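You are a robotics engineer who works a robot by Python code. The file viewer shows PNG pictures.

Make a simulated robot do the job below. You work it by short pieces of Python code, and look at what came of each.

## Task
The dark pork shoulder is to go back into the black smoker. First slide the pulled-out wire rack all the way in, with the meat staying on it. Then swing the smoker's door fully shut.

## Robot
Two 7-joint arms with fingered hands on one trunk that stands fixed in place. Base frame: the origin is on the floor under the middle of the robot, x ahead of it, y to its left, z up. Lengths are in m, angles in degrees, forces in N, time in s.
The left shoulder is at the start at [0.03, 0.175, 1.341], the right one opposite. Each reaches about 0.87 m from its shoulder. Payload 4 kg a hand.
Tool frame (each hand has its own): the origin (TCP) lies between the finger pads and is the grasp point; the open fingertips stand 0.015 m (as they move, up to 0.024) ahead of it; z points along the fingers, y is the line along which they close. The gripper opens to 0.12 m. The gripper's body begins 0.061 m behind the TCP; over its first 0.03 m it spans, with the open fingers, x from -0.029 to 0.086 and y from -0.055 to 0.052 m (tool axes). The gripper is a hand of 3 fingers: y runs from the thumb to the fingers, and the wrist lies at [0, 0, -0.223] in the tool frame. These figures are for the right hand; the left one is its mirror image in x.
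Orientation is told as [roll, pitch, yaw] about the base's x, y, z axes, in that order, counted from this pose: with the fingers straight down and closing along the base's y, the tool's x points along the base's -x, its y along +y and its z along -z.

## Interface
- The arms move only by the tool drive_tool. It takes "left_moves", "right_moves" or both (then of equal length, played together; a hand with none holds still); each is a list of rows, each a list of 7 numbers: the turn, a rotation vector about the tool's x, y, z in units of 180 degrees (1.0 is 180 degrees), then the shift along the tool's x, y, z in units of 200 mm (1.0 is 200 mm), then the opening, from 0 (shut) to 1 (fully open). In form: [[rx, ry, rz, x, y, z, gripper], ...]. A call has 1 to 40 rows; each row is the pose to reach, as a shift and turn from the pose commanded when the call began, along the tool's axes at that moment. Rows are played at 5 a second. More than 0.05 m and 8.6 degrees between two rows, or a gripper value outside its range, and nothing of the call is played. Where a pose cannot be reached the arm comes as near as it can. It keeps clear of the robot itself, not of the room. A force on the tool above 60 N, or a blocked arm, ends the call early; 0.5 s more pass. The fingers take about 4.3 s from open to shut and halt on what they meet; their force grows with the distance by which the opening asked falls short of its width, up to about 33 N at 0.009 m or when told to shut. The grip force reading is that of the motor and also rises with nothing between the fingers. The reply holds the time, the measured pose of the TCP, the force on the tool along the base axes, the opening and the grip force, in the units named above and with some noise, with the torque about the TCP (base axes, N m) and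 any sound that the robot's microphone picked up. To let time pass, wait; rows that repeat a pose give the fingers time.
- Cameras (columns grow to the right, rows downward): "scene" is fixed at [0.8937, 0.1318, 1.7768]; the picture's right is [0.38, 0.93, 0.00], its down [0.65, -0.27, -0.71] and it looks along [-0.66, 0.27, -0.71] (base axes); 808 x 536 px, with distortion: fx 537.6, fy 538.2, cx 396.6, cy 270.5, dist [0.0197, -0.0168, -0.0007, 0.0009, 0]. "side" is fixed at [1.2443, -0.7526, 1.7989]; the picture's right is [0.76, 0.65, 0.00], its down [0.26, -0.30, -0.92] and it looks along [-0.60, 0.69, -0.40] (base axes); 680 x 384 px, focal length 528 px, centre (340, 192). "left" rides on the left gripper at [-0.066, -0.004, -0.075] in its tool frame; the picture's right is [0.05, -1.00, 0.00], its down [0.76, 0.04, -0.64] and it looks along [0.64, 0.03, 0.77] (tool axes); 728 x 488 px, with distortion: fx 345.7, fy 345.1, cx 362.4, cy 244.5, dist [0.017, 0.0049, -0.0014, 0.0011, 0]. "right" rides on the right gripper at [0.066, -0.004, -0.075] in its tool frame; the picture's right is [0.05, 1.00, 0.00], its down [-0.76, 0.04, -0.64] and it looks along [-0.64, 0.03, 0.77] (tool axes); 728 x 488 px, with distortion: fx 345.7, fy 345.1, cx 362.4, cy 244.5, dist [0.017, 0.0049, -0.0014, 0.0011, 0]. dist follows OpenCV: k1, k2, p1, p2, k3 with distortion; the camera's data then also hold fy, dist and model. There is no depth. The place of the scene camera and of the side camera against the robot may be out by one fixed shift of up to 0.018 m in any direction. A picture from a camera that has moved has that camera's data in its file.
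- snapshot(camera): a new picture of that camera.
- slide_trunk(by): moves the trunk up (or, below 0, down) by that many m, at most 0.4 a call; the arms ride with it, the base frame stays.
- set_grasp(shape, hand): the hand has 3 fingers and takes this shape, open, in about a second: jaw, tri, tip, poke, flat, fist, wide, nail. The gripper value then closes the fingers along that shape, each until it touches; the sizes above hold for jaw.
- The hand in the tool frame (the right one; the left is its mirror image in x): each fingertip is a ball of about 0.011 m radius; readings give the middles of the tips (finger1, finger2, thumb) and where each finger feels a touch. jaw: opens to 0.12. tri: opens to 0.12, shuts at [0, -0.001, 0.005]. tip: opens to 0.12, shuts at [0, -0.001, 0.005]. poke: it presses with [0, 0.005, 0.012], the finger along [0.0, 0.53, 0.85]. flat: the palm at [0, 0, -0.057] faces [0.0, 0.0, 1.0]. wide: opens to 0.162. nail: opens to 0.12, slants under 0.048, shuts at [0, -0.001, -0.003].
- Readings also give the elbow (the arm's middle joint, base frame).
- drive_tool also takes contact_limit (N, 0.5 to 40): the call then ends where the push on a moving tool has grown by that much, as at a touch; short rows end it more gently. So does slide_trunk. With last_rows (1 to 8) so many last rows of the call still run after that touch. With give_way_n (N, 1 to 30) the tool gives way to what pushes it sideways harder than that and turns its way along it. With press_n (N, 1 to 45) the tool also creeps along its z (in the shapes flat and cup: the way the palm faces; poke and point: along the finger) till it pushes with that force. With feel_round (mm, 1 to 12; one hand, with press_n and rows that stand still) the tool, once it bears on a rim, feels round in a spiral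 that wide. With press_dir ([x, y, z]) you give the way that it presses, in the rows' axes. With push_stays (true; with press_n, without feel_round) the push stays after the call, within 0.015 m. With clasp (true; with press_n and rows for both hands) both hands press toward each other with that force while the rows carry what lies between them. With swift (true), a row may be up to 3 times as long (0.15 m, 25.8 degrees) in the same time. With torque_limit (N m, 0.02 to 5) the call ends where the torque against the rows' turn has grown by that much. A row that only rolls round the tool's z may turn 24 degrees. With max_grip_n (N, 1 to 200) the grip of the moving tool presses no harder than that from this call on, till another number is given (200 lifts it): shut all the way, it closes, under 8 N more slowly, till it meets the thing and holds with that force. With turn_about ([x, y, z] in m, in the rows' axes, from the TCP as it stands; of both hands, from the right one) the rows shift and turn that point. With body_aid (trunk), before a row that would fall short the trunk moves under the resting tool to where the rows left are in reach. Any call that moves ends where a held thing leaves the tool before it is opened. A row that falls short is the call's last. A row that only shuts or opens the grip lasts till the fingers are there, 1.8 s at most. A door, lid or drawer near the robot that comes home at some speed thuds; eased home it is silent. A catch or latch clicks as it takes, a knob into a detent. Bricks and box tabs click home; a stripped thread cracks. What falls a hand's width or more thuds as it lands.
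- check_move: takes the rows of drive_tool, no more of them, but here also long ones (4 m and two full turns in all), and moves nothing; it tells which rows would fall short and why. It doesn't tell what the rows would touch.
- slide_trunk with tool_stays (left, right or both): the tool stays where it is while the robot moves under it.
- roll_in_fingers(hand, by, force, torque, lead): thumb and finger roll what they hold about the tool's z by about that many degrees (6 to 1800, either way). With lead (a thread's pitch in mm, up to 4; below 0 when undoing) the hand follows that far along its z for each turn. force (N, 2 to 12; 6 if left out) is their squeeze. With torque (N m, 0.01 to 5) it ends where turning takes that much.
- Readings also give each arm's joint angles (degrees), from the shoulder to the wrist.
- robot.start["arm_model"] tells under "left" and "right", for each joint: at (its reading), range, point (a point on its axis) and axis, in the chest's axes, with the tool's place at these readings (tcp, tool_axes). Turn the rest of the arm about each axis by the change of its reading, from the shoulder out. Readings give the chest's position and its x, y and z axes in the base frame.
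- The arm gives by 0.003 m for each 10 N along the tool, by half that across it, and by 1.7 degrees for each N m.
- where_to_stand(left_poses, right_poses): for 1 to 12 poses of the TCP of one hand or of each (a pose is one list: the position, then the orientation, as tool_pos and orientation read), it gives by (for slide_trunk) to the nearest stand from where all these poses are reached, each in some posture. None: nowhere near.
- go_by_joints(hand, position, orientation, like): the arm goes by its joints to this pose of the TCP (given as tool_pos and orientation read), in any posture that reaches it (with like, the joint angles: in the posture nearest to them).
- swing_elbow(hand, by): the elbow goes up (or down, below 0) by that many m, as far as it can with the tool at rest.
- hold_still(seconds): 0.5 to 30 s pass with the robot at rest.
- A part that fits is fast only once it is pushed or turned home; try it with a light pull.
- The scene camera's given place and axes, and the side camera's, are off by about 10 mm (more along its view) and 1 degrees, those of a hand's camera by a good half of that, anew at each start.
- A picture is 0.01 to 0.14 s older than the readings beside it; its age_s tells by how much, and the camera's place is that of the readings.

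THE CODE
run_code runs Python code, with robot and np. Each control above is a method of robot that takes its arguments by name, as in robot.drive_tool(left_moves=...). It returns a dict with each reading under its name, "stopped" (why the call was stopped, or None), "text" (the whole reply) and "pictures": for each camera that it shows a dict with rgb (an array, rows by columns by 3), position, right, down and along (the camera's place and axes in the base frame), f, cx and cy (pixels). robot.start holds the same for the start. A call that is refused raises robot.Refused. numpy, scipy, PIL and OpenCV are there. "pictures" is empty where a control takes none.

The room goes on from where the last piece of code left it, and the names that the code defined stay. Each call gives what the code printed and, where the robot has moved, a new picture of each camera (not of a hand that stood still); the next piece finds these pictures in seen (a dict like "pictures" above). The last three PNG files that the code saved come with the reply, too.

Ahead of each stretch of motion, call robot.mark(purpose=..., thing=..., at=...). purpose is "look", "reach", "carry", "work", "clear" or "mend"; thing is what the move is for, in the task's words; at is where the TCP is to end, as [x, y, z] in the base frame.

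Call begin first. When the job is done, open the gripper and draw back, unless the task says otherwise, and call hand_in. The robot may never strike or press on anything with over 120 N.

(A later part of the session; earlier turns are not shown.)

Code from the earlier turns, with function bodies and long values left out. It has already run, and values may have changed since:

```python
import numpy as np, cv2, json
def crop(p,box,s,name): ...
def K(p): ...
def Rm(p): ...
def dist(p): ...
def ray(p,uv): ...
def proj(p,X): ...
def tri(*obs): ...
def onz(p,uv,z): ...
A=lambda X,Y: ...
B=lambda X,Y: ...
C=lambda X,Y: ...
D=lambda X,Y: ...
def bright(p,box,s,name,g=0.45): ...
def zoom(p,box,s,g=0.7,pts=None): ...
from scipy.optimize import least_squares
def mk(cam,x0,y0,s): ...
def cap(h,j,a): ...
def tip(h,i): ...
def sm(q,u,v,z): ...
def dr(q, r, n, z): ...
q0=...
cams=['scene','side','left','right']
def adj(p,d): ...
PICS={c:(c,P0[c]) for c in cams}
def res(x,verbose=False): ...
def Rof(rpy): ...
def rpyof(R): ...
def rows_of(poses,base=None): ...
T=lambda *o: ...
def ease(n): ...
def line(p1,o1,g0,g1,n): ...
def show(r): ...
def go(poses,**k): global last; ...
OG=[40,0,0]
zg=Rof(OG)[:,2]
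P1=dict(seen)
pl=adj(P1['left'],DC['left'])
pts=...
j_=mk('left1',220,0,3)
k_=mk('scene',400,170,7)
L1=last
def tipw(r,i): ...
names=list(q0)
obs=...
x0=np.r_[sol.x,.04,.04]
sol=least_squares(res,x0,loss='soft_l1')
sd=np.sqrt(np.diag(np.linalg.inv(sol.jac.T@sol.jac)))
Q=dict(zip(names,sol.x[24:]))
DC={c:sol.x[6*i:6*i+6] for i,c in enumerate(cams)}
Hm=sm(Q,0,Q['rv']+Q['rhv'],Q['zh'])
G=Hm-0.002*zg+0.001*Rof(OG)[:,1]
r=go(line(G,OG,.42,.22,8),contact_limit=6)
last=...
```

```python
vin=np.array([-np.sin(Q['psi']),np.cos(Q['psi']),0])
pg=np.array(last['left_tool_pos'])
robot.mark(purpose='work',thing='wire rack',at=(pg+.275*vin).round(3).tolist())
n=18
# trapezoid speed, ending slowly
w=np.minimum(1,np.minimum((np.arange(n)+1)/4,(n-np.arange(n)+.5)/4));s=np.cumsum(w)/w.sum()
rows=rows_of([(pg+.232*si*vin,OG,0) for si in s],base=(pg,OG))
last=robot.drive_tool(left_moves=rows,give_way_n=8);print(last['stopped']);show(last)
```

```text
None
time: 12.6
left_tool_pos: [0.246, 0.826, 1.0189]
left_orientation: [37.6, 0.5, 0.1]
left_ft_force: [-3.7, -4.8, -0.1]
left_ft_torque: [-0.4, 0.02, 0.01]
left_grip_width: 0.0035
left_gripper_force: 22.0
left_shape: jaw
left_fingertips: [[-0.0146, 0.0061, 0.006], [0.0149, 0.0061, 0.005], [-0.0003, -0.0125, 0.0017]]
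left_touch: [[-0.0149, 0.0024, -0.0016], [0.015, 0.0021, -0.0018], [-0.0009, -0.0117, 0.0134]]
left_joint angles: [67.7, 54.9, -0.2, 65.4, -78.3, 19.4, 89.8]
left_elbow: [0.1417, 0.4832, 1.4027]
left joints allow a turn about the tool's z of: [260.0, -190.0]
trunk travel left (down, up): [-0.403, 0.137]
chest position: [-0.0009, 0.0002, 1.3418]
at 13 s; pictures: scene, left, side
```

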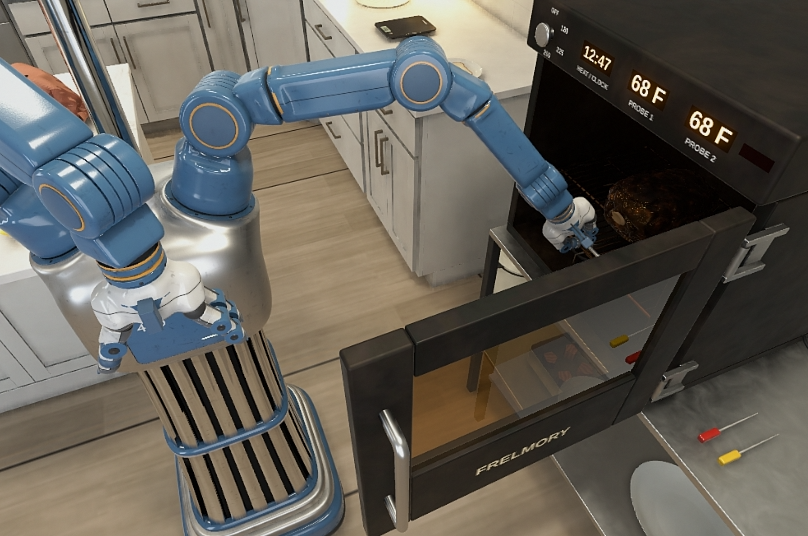

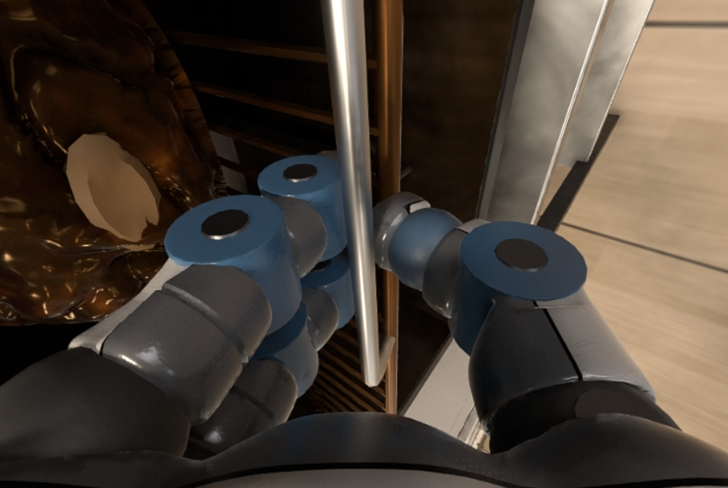

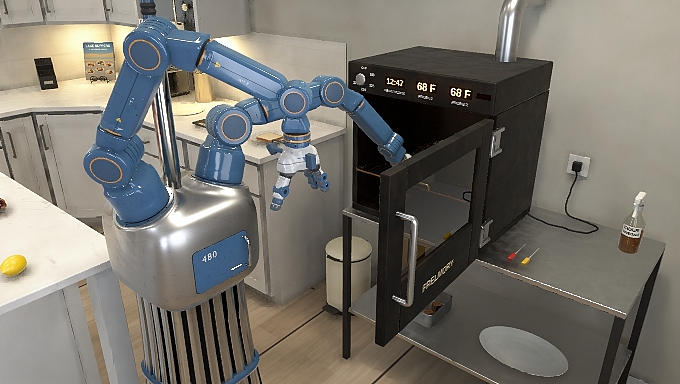

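```python
P2=dict(seen);L2=last
p=np.array(last['left_tool_pos']);o=last['left_orientation']
vin=np.array([-.008,1,0])
go([(p+.005*(i+1)*vin,o,0) for i in range(15)],contact_limit=13)
```

```text
stopped: stopped in row 11 (left hand): the force on the tool changed by as much as was asked; the commanded pose now lies on the row's line, as far along as the tool got
time: 15.3
left_tool_pos: [0.2477, 0.8662, 1.0175]
left_orientation: [36.5, 0.5, 0.0]
left_ft_force: [1.5, -3.3, 1.5]
left_ft_torque: [-0.4, -0.02, -0.02]
left_grip_width: 0.0035
left_gripper_force: 22.2
left_shape: jaw
left_fingertips: [[-0.0146, 0.0061, 0.006], [0.0149, 0.0061, 0.005], [-0.0003, -0.0125, 0.0017]]
left_touch: [[-0.0152, 0.0032, -0.0021], [0.0151, 0.0026, -0.0035], [0.0001, -0.0106, 0.0131]]
left_joint angles: [74.4, 63.3, 13.6, 46.1, -64.8, 28.0, 63.3]
left_elbow: [0.121, 0.4963, 1.3493]
left joints allow a turn about the tool's z of: [240.0, -170.0]
trunk travel left (down, up): [-0.404, 0.136]
chest position: [0.0004, -0.0004, 1.3431]
heard: thud
stopped in row 11 (left hand): the force on the tool changed by as much as was asked; the commanded pose now lies on the row's line, as far along as the tool got
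at 15 s; pictures: scene, left, side
```

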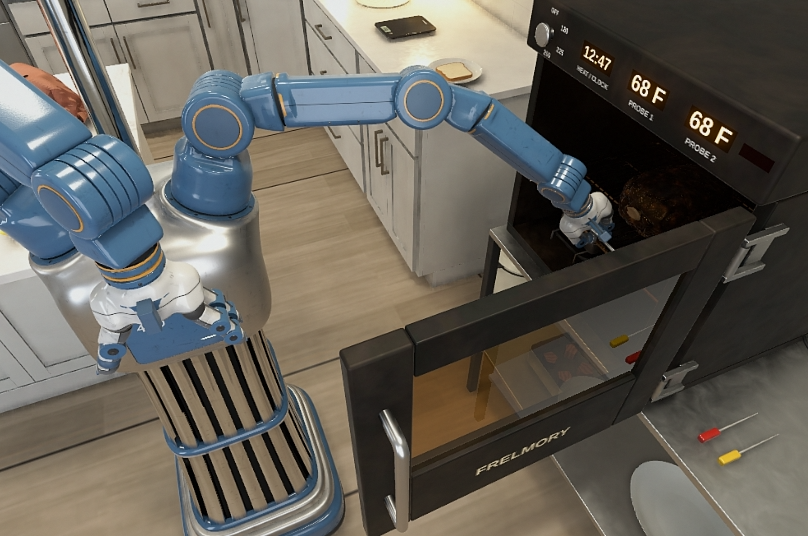

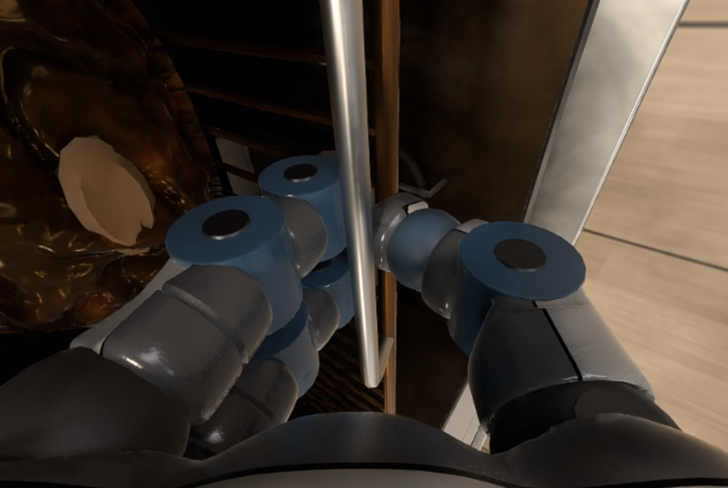

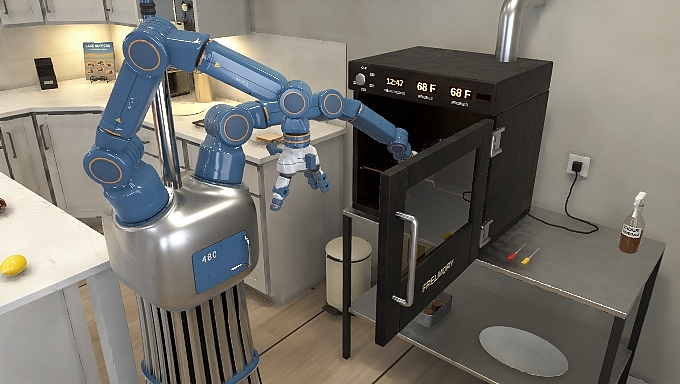

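```python
from scipy.interpolate import CubicSpline
P3=dict(seen);L3=last
p=np.array(last['left_tool_pos']);o=np.array(last['left_orientation']);zt=Rof(o)[:,2]
RD=.43;ZD=1.278
pre=dr(Q,RD,Q['no']+.052,ZD);print('pre',pre,'face',dr(Q,RD,Q['no'],ZD))
def spl(pts,n,ramp=4,rampe=6):
    pts=np.array(pts);d=np.r_[0,np.cumsum(np.linalg.norm(np.diff(pts,axis=0),axis=1))]
    cs=CubicSpline(d,pts,bc_type='natural')
    w=np.minimum(1,np.minimum((np.arange(n)+1)/ramp,(n-np.arange(n))/rampe));s=np.cumsum(w)/w.sum()
    return cs(s*d[-1]),s
pc=p-.07*zt
way=[pc,[.32,.68,1.225],[.45,.50,1.35],[.555,.41,1.375],[pre[0]-.008,.39,1.35],pre]
PP,s=spl(way,26,4,10);print(PP.round(3))
OD=np.array([42,0,2.])
poses=[(PP[i],o+(OD-o)*s[i],max(0,.27-.035*(i+1))) for i in range(len(s))]
ck=robot.check_move(left_moves=rows_of([(pc,o,.27)]+poses))['text'];print(ck)
if 'every row is in reach' in ck:
    robot.mark(purpose='clear',thing='wire rack',at=pc.round(3).tolist())
    last=robot.drive_tool(left_moves=[[0,0,0,0,0,0,.27]]+[[0,0,0,0,0,-d/.2,.27] for d in (.006,.02,.043,.07)]);print(last['stopped']);show(last)
    if last['stopped'] is None:
        robot.mark(purpose='reach',thing="smoker's door",at=pre.round(3).tolist())
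        go(poses)
```

```text
pre [0.62348512 0.38736032 1.278     ] face [0.57151783 0.38551611 1.278     ]
[[0.251 0.818 1.081]
 [0.256 0.806 1.094]
 [0.265 0.788 1.114]
 [0.276 0.763 1.141]
 [0.288 0.739 1.167]
 [0.301 0.714 1.193]
 [0.315 0.689 1.217]
 [0.33  0.663 1.24 ]
 [0.347 0.637 1.262]
 [0.365 0.611 1.282]
 [0.384 0.584 1.301]
 [0.404 0.557 1.319]
 [0.426 0.53  1.335]
 [0.448 0.502 1.349]
 [0.472 0.474 1.362]
 [0.498 0.448 1.371]
 [0.528 0.425 1.376]
 [0.56  0.408 1.374]
 [0.59  0.397 1.367]
 [0.611 0.391 1.355]
 [0.622 0.388 1.338]
 [0.625 0.387 1.32 ]
 [0.625 0.387 1.304]
 [0.625 0.387 1.291]
 [0.624 0.387 1.282]
 [0.623 0.387 1.278]]
every row is in reach
left fingertips at the last pose, as now bent (base frame): [[0.637, 0.395, 1.273], [0.607, 0.394, 1.273], [0.623, 0.378, 1.263]]
None
time: 17.8
left_tool_pos: [0.2475, 0.8253, 1.0743]
left_orientation: [37.3, 0.4, 0.1]
left_ft_force: [-0.1, 0.4, 0.0]
left_ft_torque: [-0.02, -0.02, -0.02]
left_grip_width: 0.033
left_gripper_force: 0.1
left_shape: jaw
left_fingertips: [[-0.0148, 0.0254, 0.0049], [0.0156, 0.0256, 0.0042], [0.0, -0.0276, 0.0032]]
left_joint angles: [68.9, 47.4, 3.1, 69.6, -71.7, 22.3, 81.1]
left_elbow: [0.1275, 0.4802, 1.4431]
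left joints allow a turn about the tool's z of: [250.0, -190.0]
trunk travel left (down, up): [-0.404, 0.136]
chest position: [0.0001, 0.0, 1.3431]
stopped: None
time: 23.6
left_tool_pos: [0.6243, 0.387, 1.2757]
left_orientation: [41.7, 0.0, 2.0]
left_ft_force: [0.6, 0.5, 0.3]
left_ft_torque: [0.01, 0.02, 0.03]
left_grip_width: 0.0002
left_gripper_force: 3.1
left_shape: jaw
left_fingertips: [[-0.0162, 0.0034, 0.0047], [0.0158, 0.0053, 0.006], [0.0001, -0.0063, 0.004]]
left_joint angles: [9.3, 55.7, 16.7, 50.1, -75.5, 87.9, 105.7]
left_elbow: [0.3217, 0.2676, 1.4798]
left joints allow a turn about the tool's z of: [270.0, -70.0]
trunk travel left (down, up): [-0.404, 0.136]
chest position: [0.001, 0.0008, 1.3409]
at 24 s; pictures: scene, left, side
```

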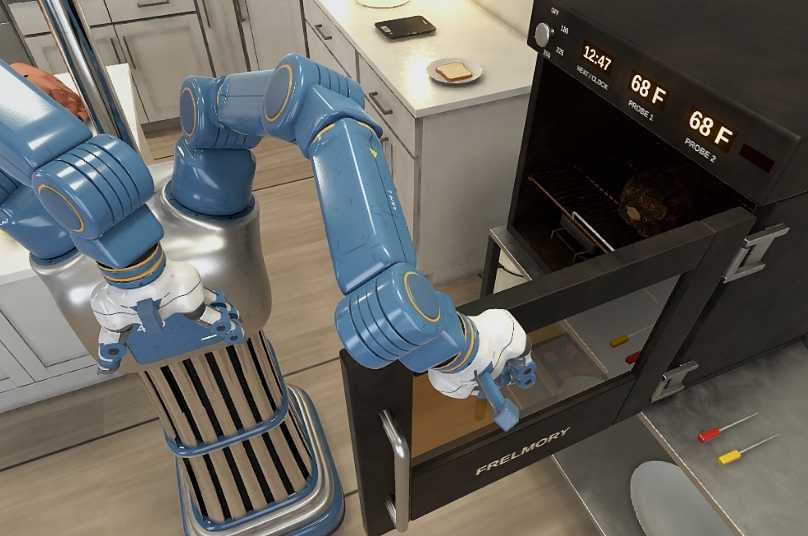

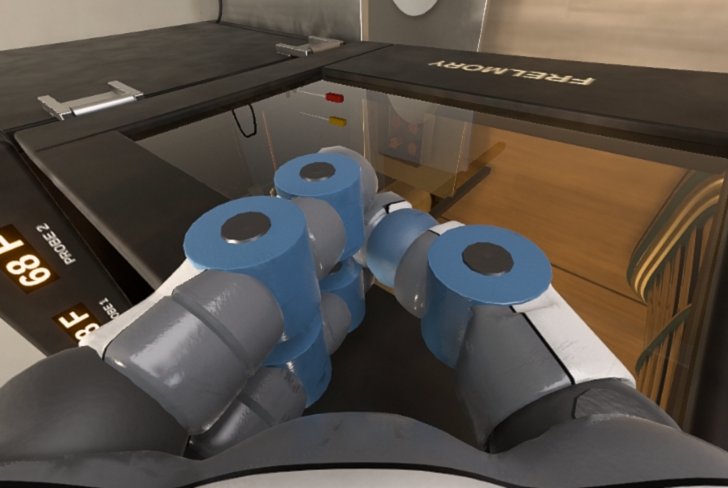

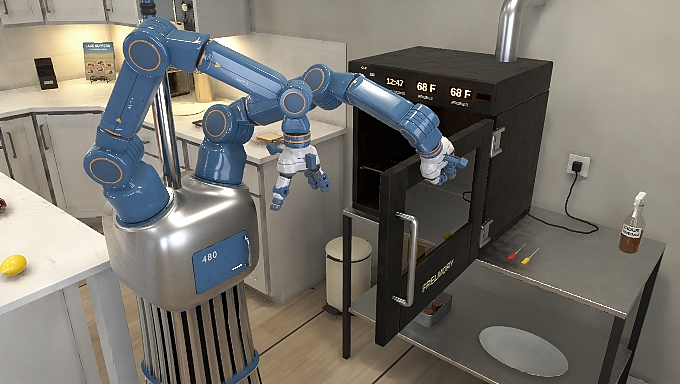

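```python
P4=dict(seen);L4=last
pl=adj(P4['left'],DC['left'])
pts=np.array([dr(Q,r,Q['no'],z) for r in np.linspace(Q['rs0'],Q['rs'],12) for z in (Q['zd1'],1.2514,Q['zd0'])]+[sm(Q,Q['hu'],Q['hv'],Q[z]) for z in('z1','z2','z3','z4')]+[sm(Q,Q['W'],Q['pv'],Q['zp0'])])
zoom(pl,(0,0,728,488),2,g=.55,pts=pts).save('a.png')
tr=.271
pts=np.array([sm(Q,u,Q['rv']+Q['rhv']+tr,Q['zh']) for u in (-Q['hw'],0,Q['hw'])]+[sm(Q,-Q['rw'],Q['rv']+tr,Q['zr']),sm(Q,-Q['W'],0,Q['zr']),sm(Q,-Q['W']+.025,0,Q['zr'])])
zoom(adj(P4['scene'],DC['scene']),(490,120,720,290),6,g=.45,pts=pts).save('b.png')
p=np.array(last['left_tool_pos']);o=np.array(last['left_orientation'])
H=sm(Q,Q['hu'],Q['hv'],0)
rad=np.hypot(*(p-H)[:2]);a0=np.arctan2(H[1]-p[1],H[0]-p[0]);a1=np.arcsin((H[1]-.772)/rad)
n=36
w=np.minimum(1,np.minimum((np.arange(n)+1)/9,(n-np.arange(n))/10));s=np.cumsum(w)/w.sum()
arc=[]
for si in s:
    a=a0+(a1-a0)*si;k=np.clip((si-.35)/.6,0,1);k=k*k*(3-2*k)
    arc.append((np.array([H[0]-rad*np.cos(a),H[1]-rad*np.sin(a),p[2]+min(1,si*20)*.003]),[o[0]+(70-o[0])*k,0,2*(1-k)],0))
print(rad,np.degrees([a0,a1]),arc[-1],np.diff(s).max()*rad*(a0-a1))
print(robot.check_move(left_moves=rows_of(arc))['text'])
```

```text
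0.43328499169263224 [98.66060335  5.74130088] (array([0.12794396, 0.772     , 1.2787    ]), [np.float64(70.0), 0, np.float64(0.0)], 0) 0.02555196246189119
every row is in reach
left fingertips at the last pose, as now bent (base frame): [[0.143, 0.781, 1.285], [0.111, 0.781, 1.285], [0.127, 0.774, 1.275]]
at 26 s; pictures: scene, side, a.png, b.png
```

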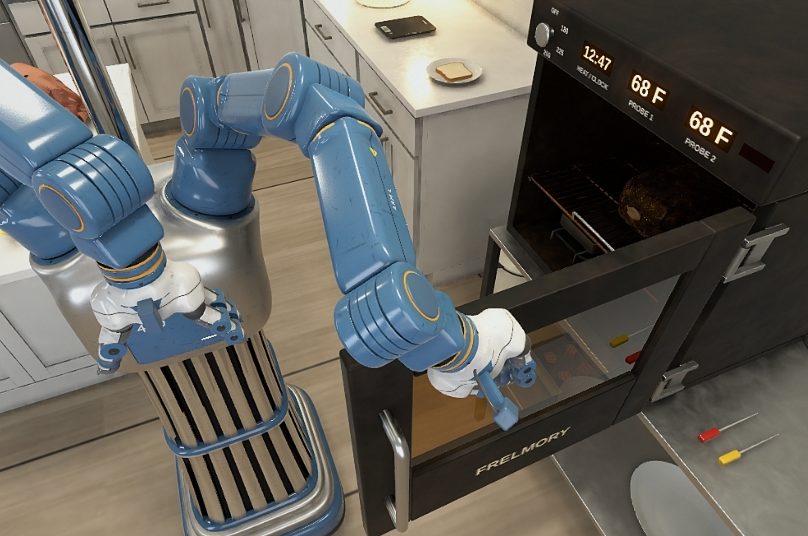

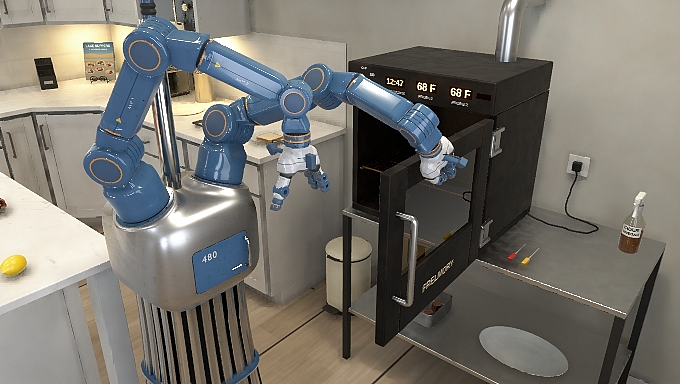

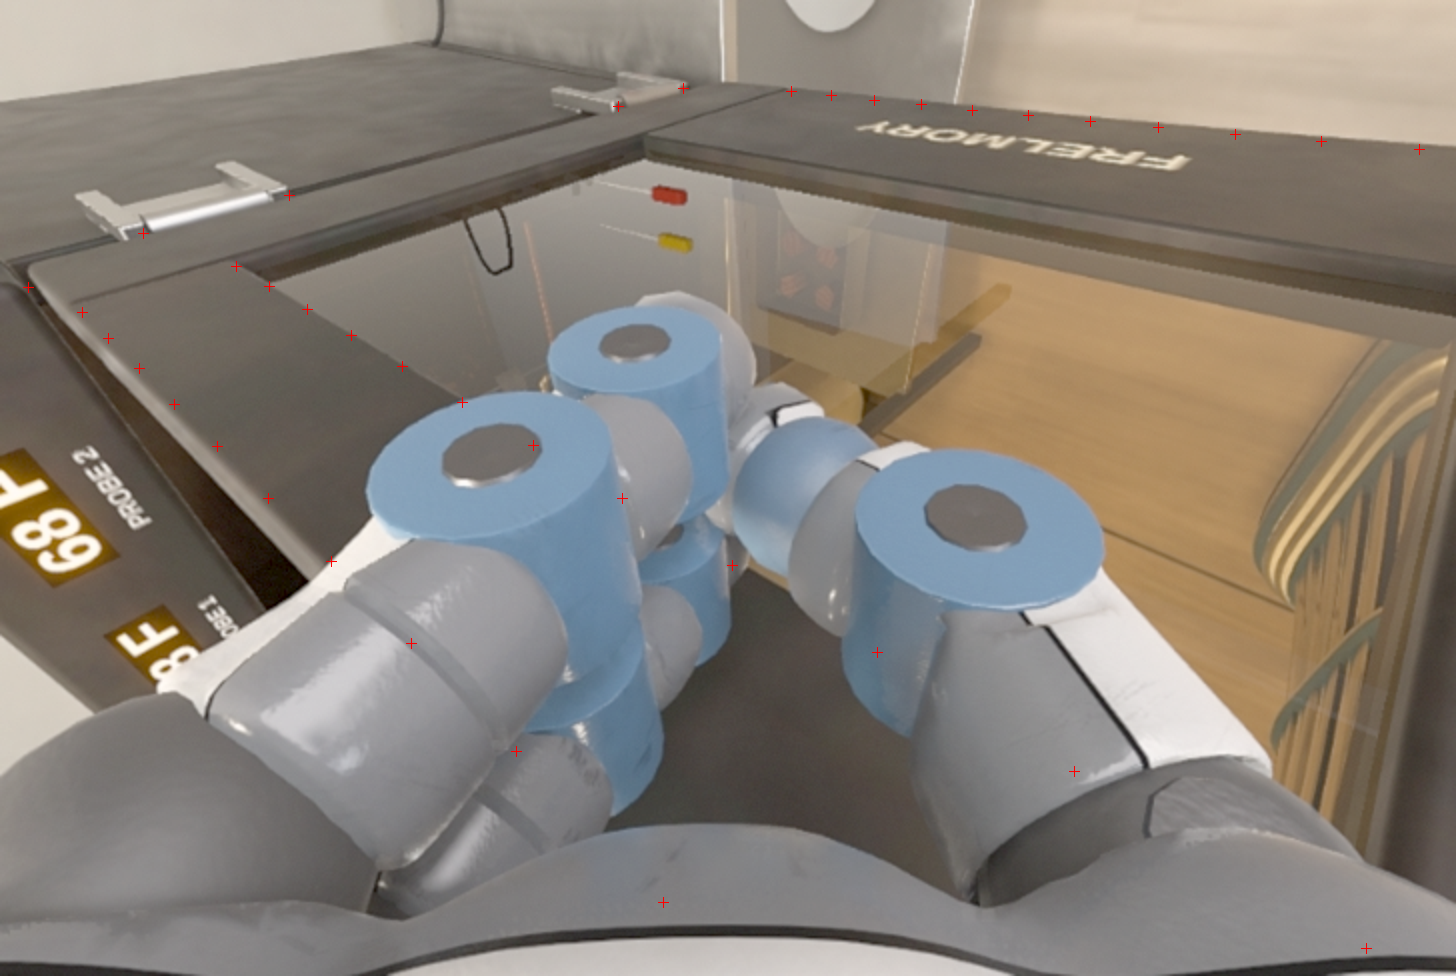

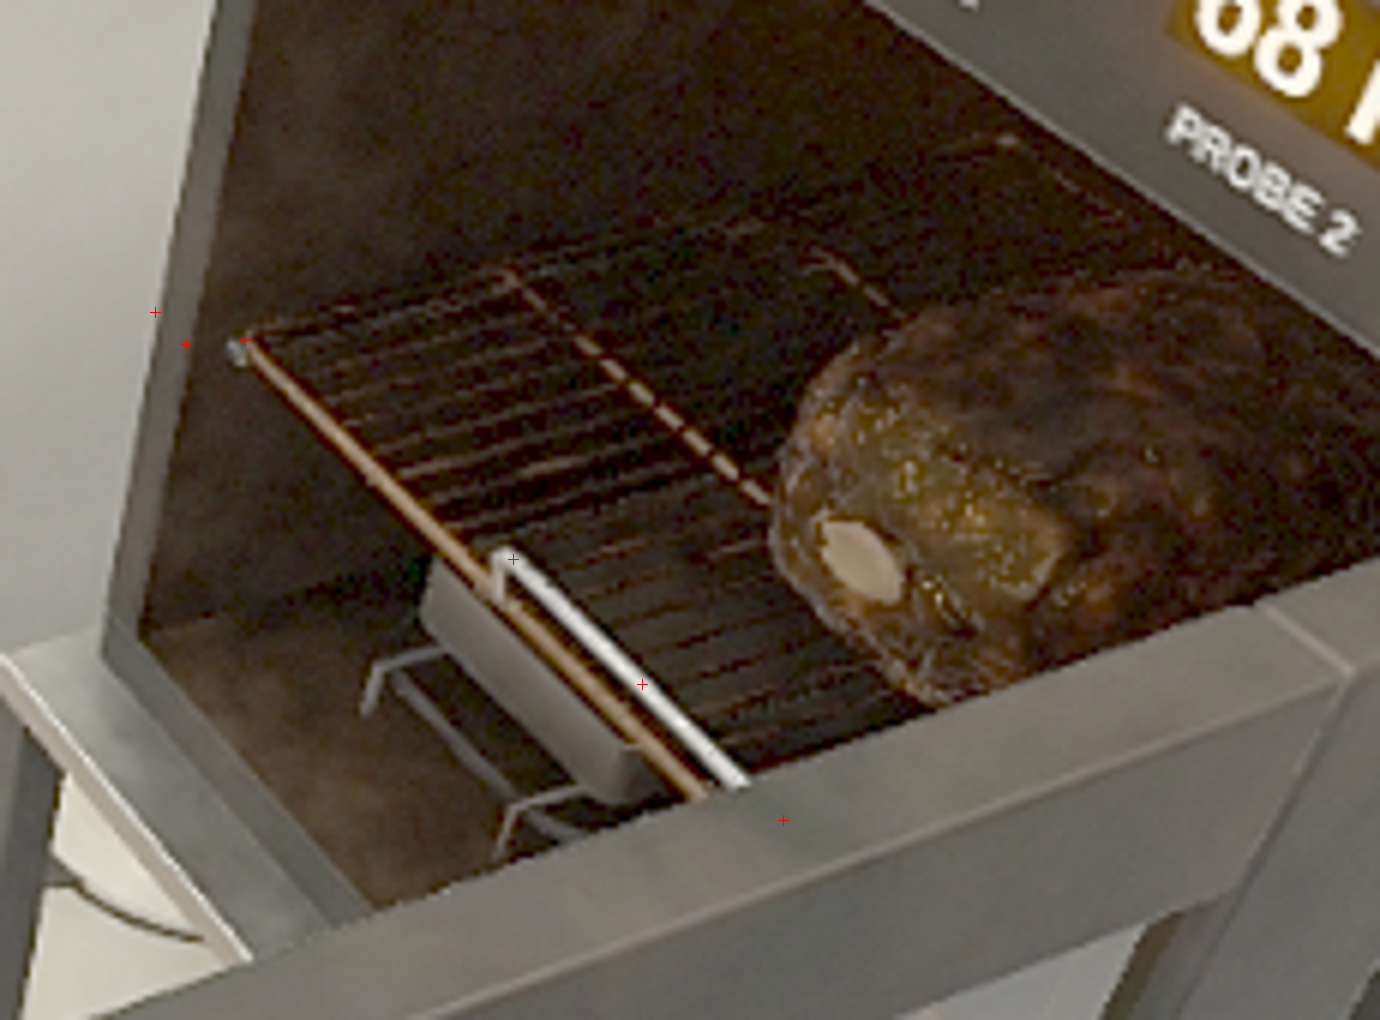

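```python
robot.mark(purpose='work',thing="smoker's door",at=[.126,.802,1.279])
go(arc)
```

```text
stopped: None
time: 33.7
left_tool_pos: [0.1268, 0.7729, 1.2839]
left_orientation: [70.1, -0.1, 0.0]
left_ft_force: [0.2, 0.4, -0.4]
left_ft_torque: [0.01, -0.02, 0.0]
left_grip_width: 0.0002
left_gripper_force: 2.7
left_shape: jaw
left_fingertips: [[-0.0161, 0.0041, 0.006], [0.0159, 0.0057, 0.0063], [0.0004, -0.0083, 0.0032]]
left_joint angles: [61.1, 13.5, -15.9, 116.2, -159.3, 40.4, 167.7]
left_elbow: [0.0775, 0.3811, 1.603]
left joints allow a turn about the tool's z of: [350.0, -10.0]
trunk travel left (down, up): [-0.404, 0.136]
chest position: [0.0007, 0.001, 1.3412]
heard: click
at 34 s; pictures: scene, left, side
```

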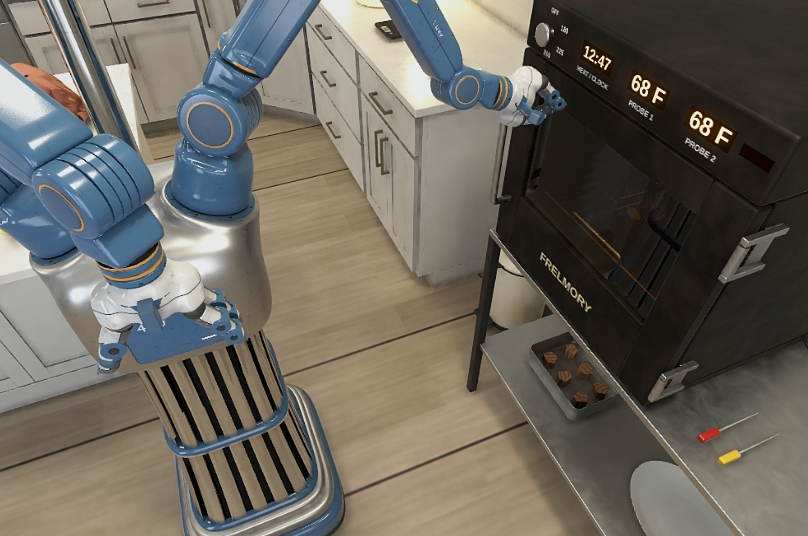

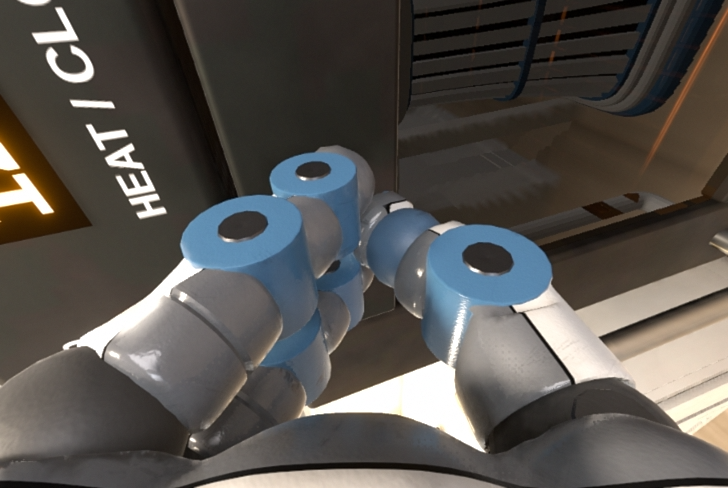

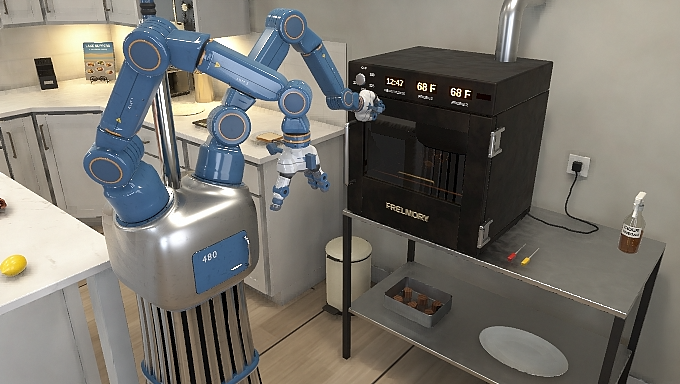

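```python
P5=dict(seen);L5=last
def dpts(th):
    q=dict(Q);q['th']=np.radians(th)
    return np.array([dr(q,r,Q['no'],z) for r in (Q['r0'],Q['rs0'],.3,.38,.42,Q['rs'],Q['r1']) for z in (Q['zd1'],1.2514,Q['zd0'])]+[dr(q,Q['rh'],n_,z) for n_ in (Q['no'],Q['nh']) for z in (Q['zh0'],Q['zh1'])]+[sm(Q,u,Q['pv'],Q['zp0']) for u in (-.3,-.12,-.08,0)])
zoom(adj(P5['scene'],DC['scene']),(470,20,720,290),5,g=.45,pts=dpts(0)).save('a.png')
zoom(adj(P5['side'],DC['side']),(330,50,520,270),6,g=.45,pts=dpts(0)).save('b.png')
zoom(adj(P5['left'],DC['left']),(0,0,728,488),2,g=.5,pts=dpts(0)[9:]).save('c.png')
```

```text
at 34 s; pictures: a.png, b.png, c.png
```

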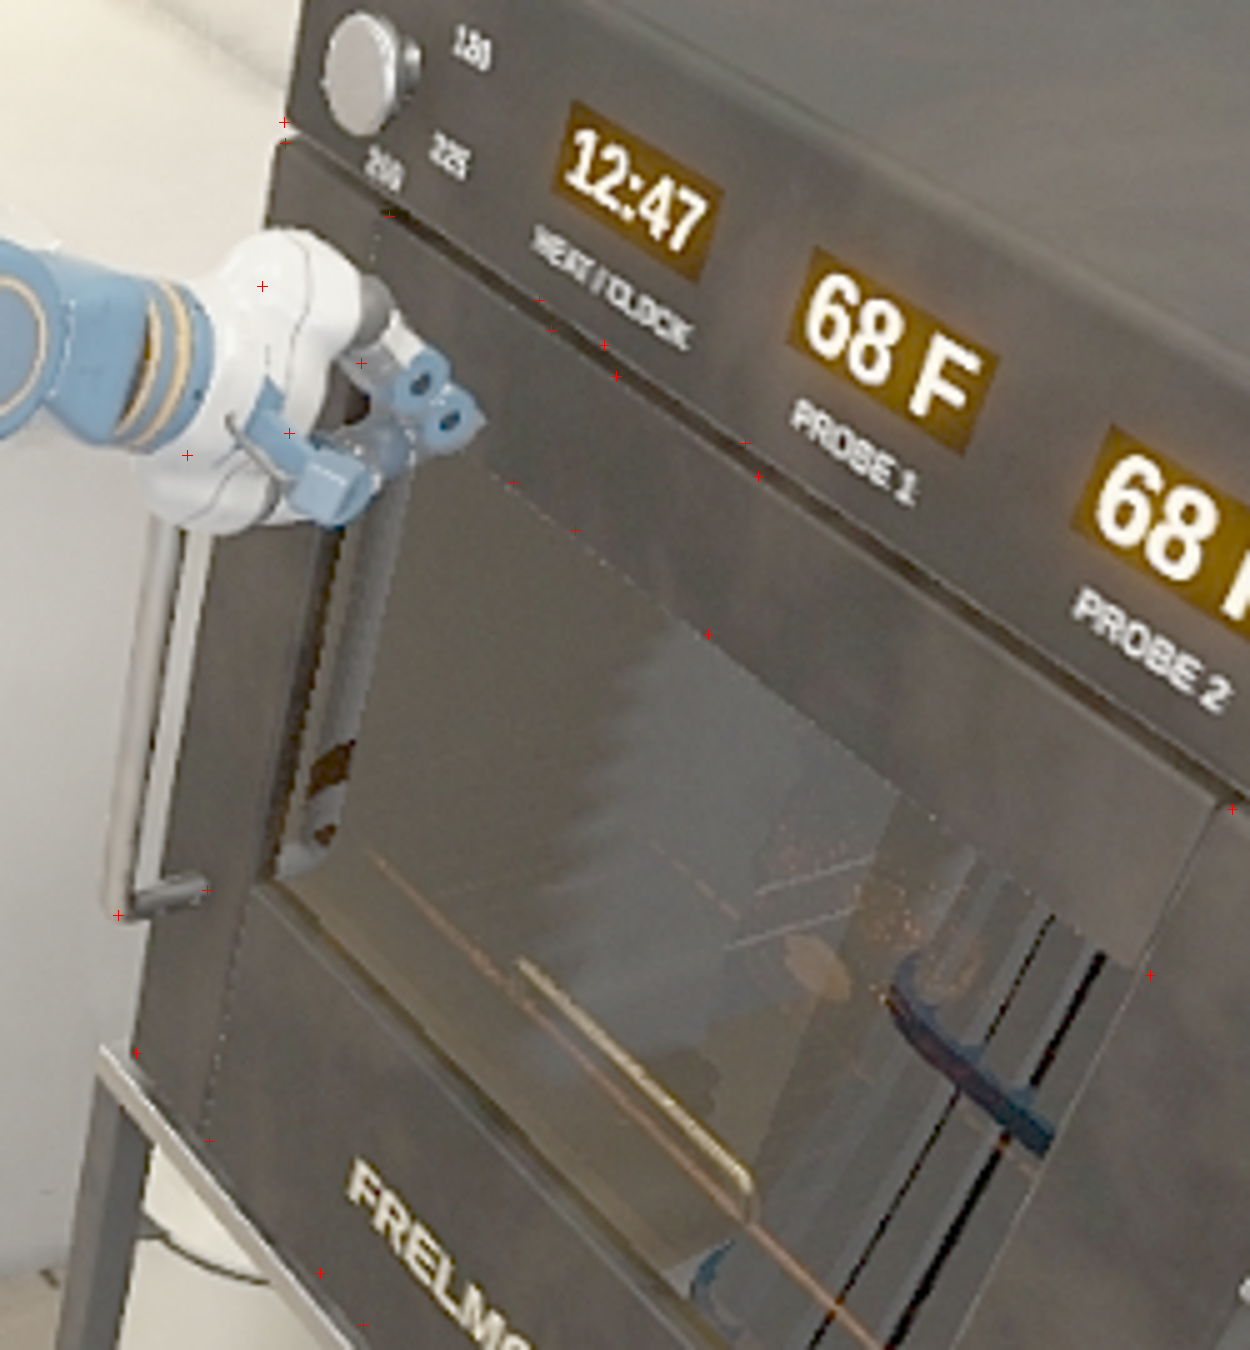

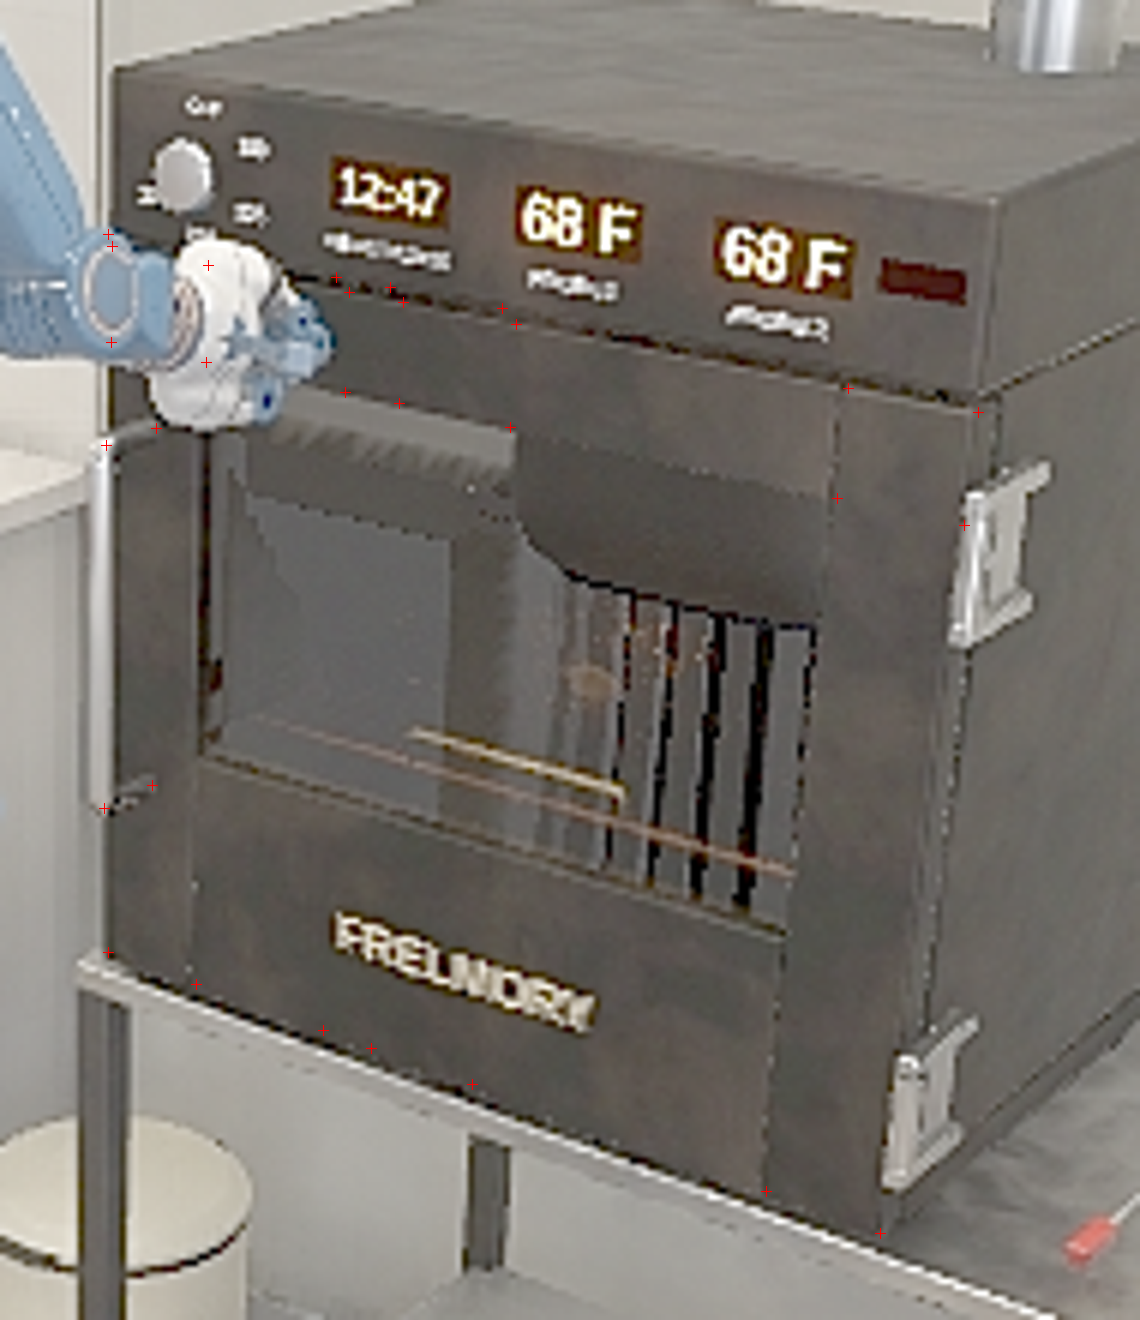

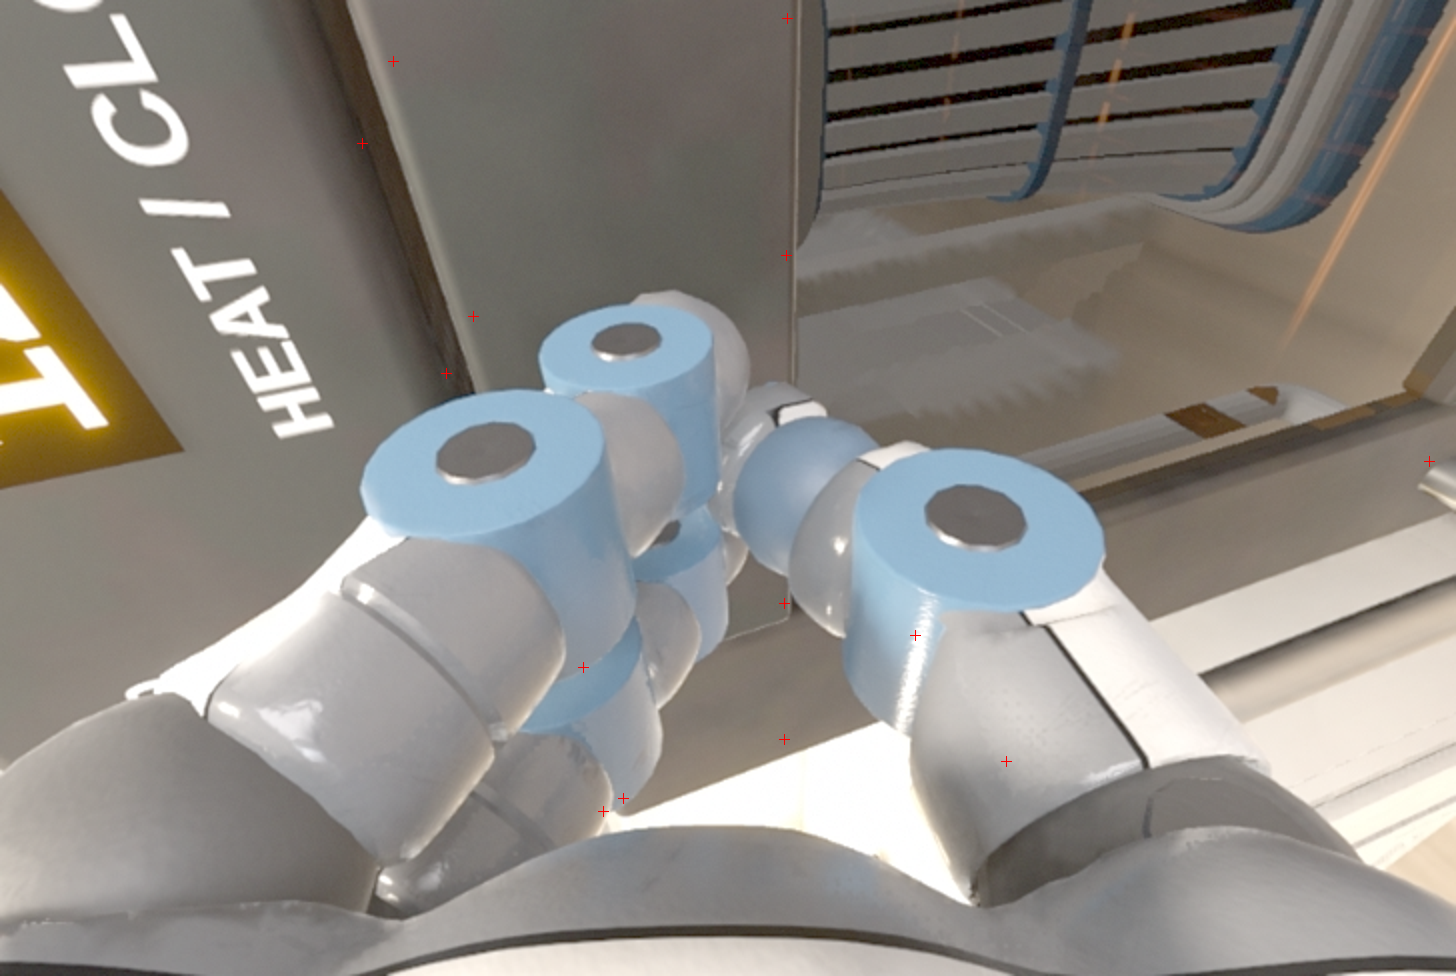

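```python
pe=[.14,.62,1.30]
poses=line(pe,[35,0,0],0,1,20)
ck=robot.check_move(left_moves=rows_of(poses))['text'];print(ck)
if 'every row is in reach' in ck:
    robot.mark(purpose='clear',thing="smoker's door",at=pe)
    go(poses)
    pz=robot.snapshot(camera='scene')['pictures']['scene']
    zoom(adj(pz,DC['scene']),(470,0,808,430),3,g=.45,pts=dpts(0)).save('a.png')
```

```text
every row is in reach
left fingertips at the last pose, as now bent (base frame): [[0.156, 0.628, 1.296], [0.124, 0.629, 1.297], [0.14, 0.616, 1.292]]
stopped: None
time: 40.2
left_tool_pos: [0.1397, 0.6219, 1.299]
left_orientation: [35.3, 0.2, -0.2]
left_ft_force: [0.5, -0.2, 0.2]
left_ft_torque: [0.03, 0.02, 0.0]
left_grip_width: 0.1151
left_gripper_force: 0.0
left_shape: jaw
left_fingertips: [[-0.0156, 0.0668, 0.0061], [0.0159, 0.0666, 0.0059], [0.0003, -0.0673, 0.0044]]
left_joint angles: [48.9, -10.3, -15.3, 124.4, -63.4, 25.8, 73.9]
left_elbow: [0.006, 0.2793, 1.6616]
left joints allow a turn about the tool's z of: [250.0, -100.0]
trunk travel left (down, up): [-0.404, 0.136]
chest position: [0.0007, 0.0009, 1.3412]
at 40 s; pictures: scene, left, side, a.png
```

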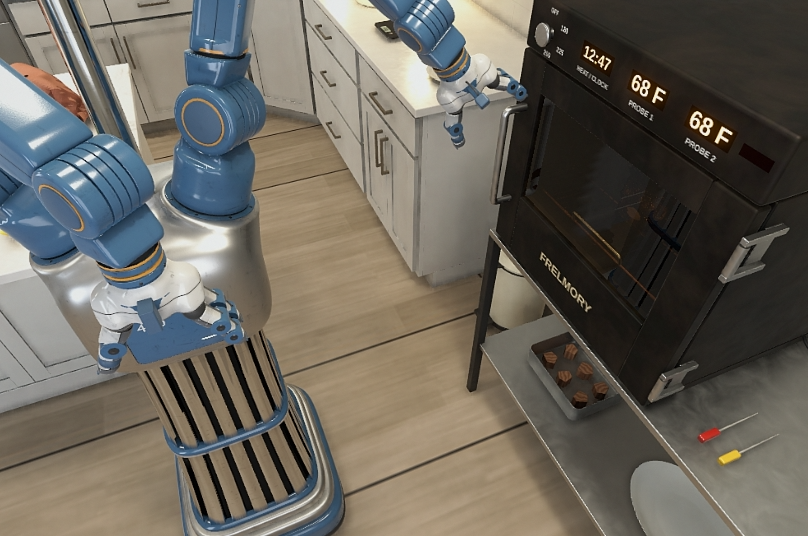

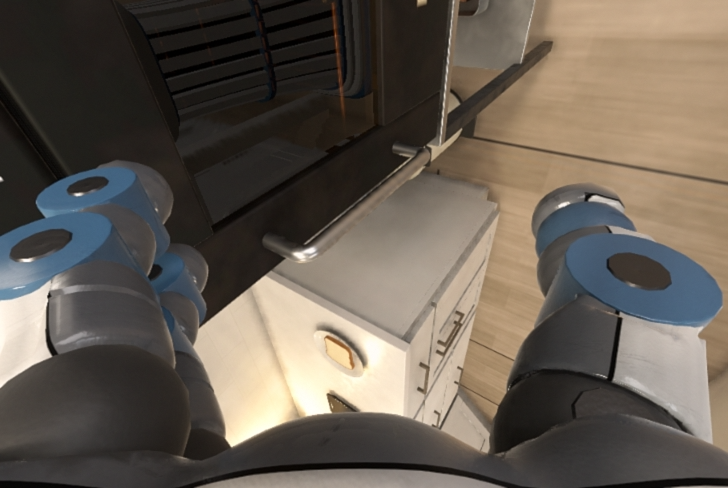

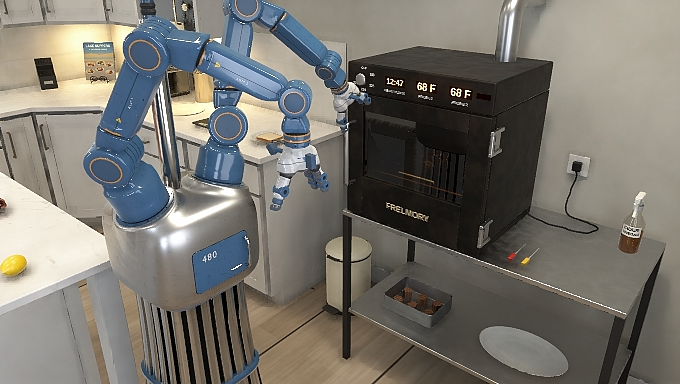

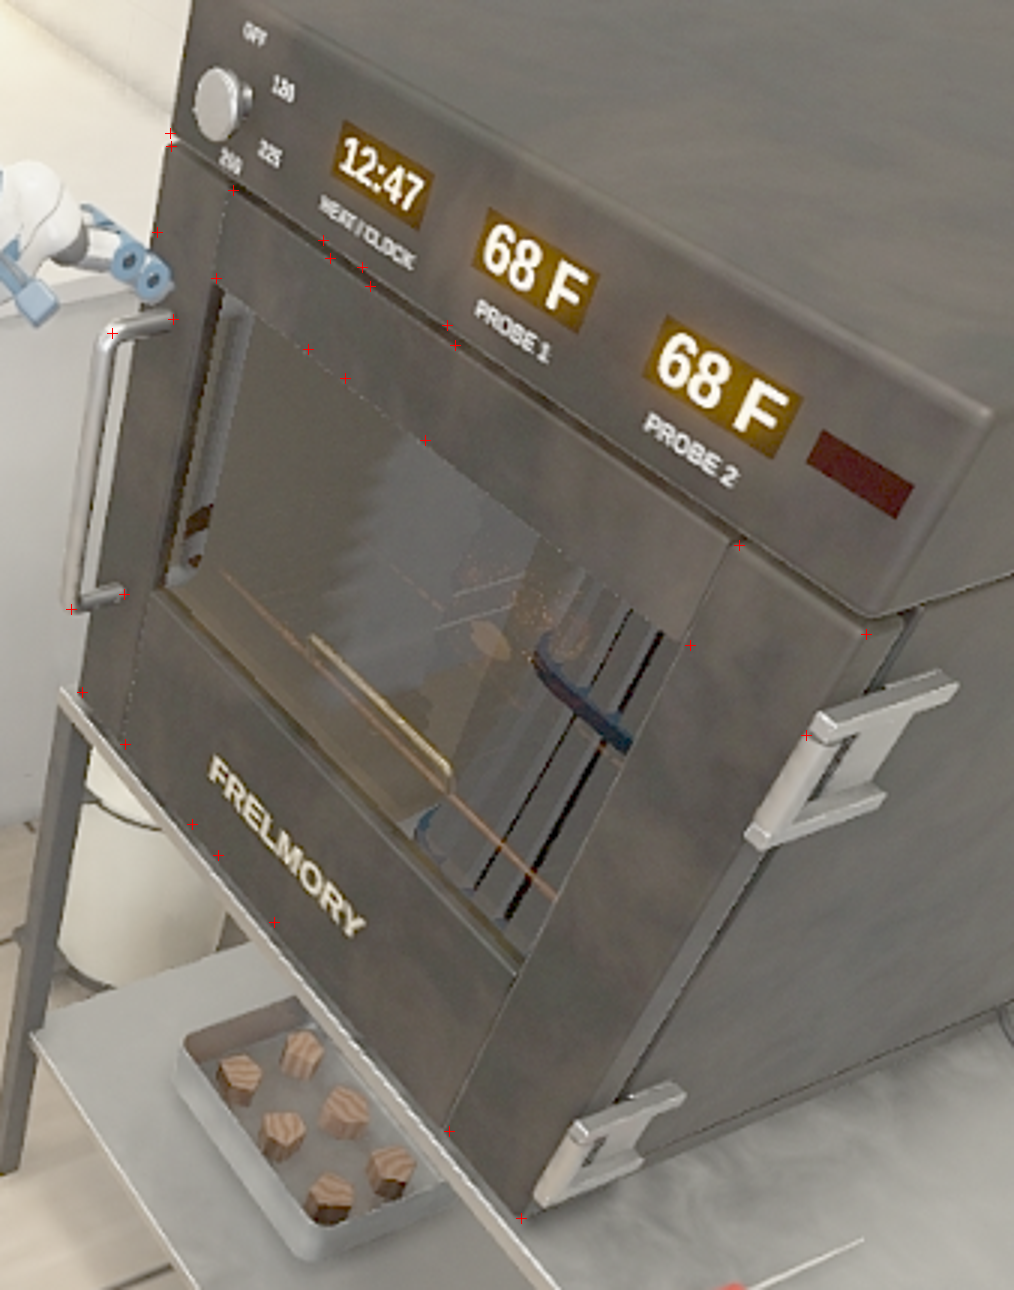

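Request:
hand_in()

```text
Handed in.
```

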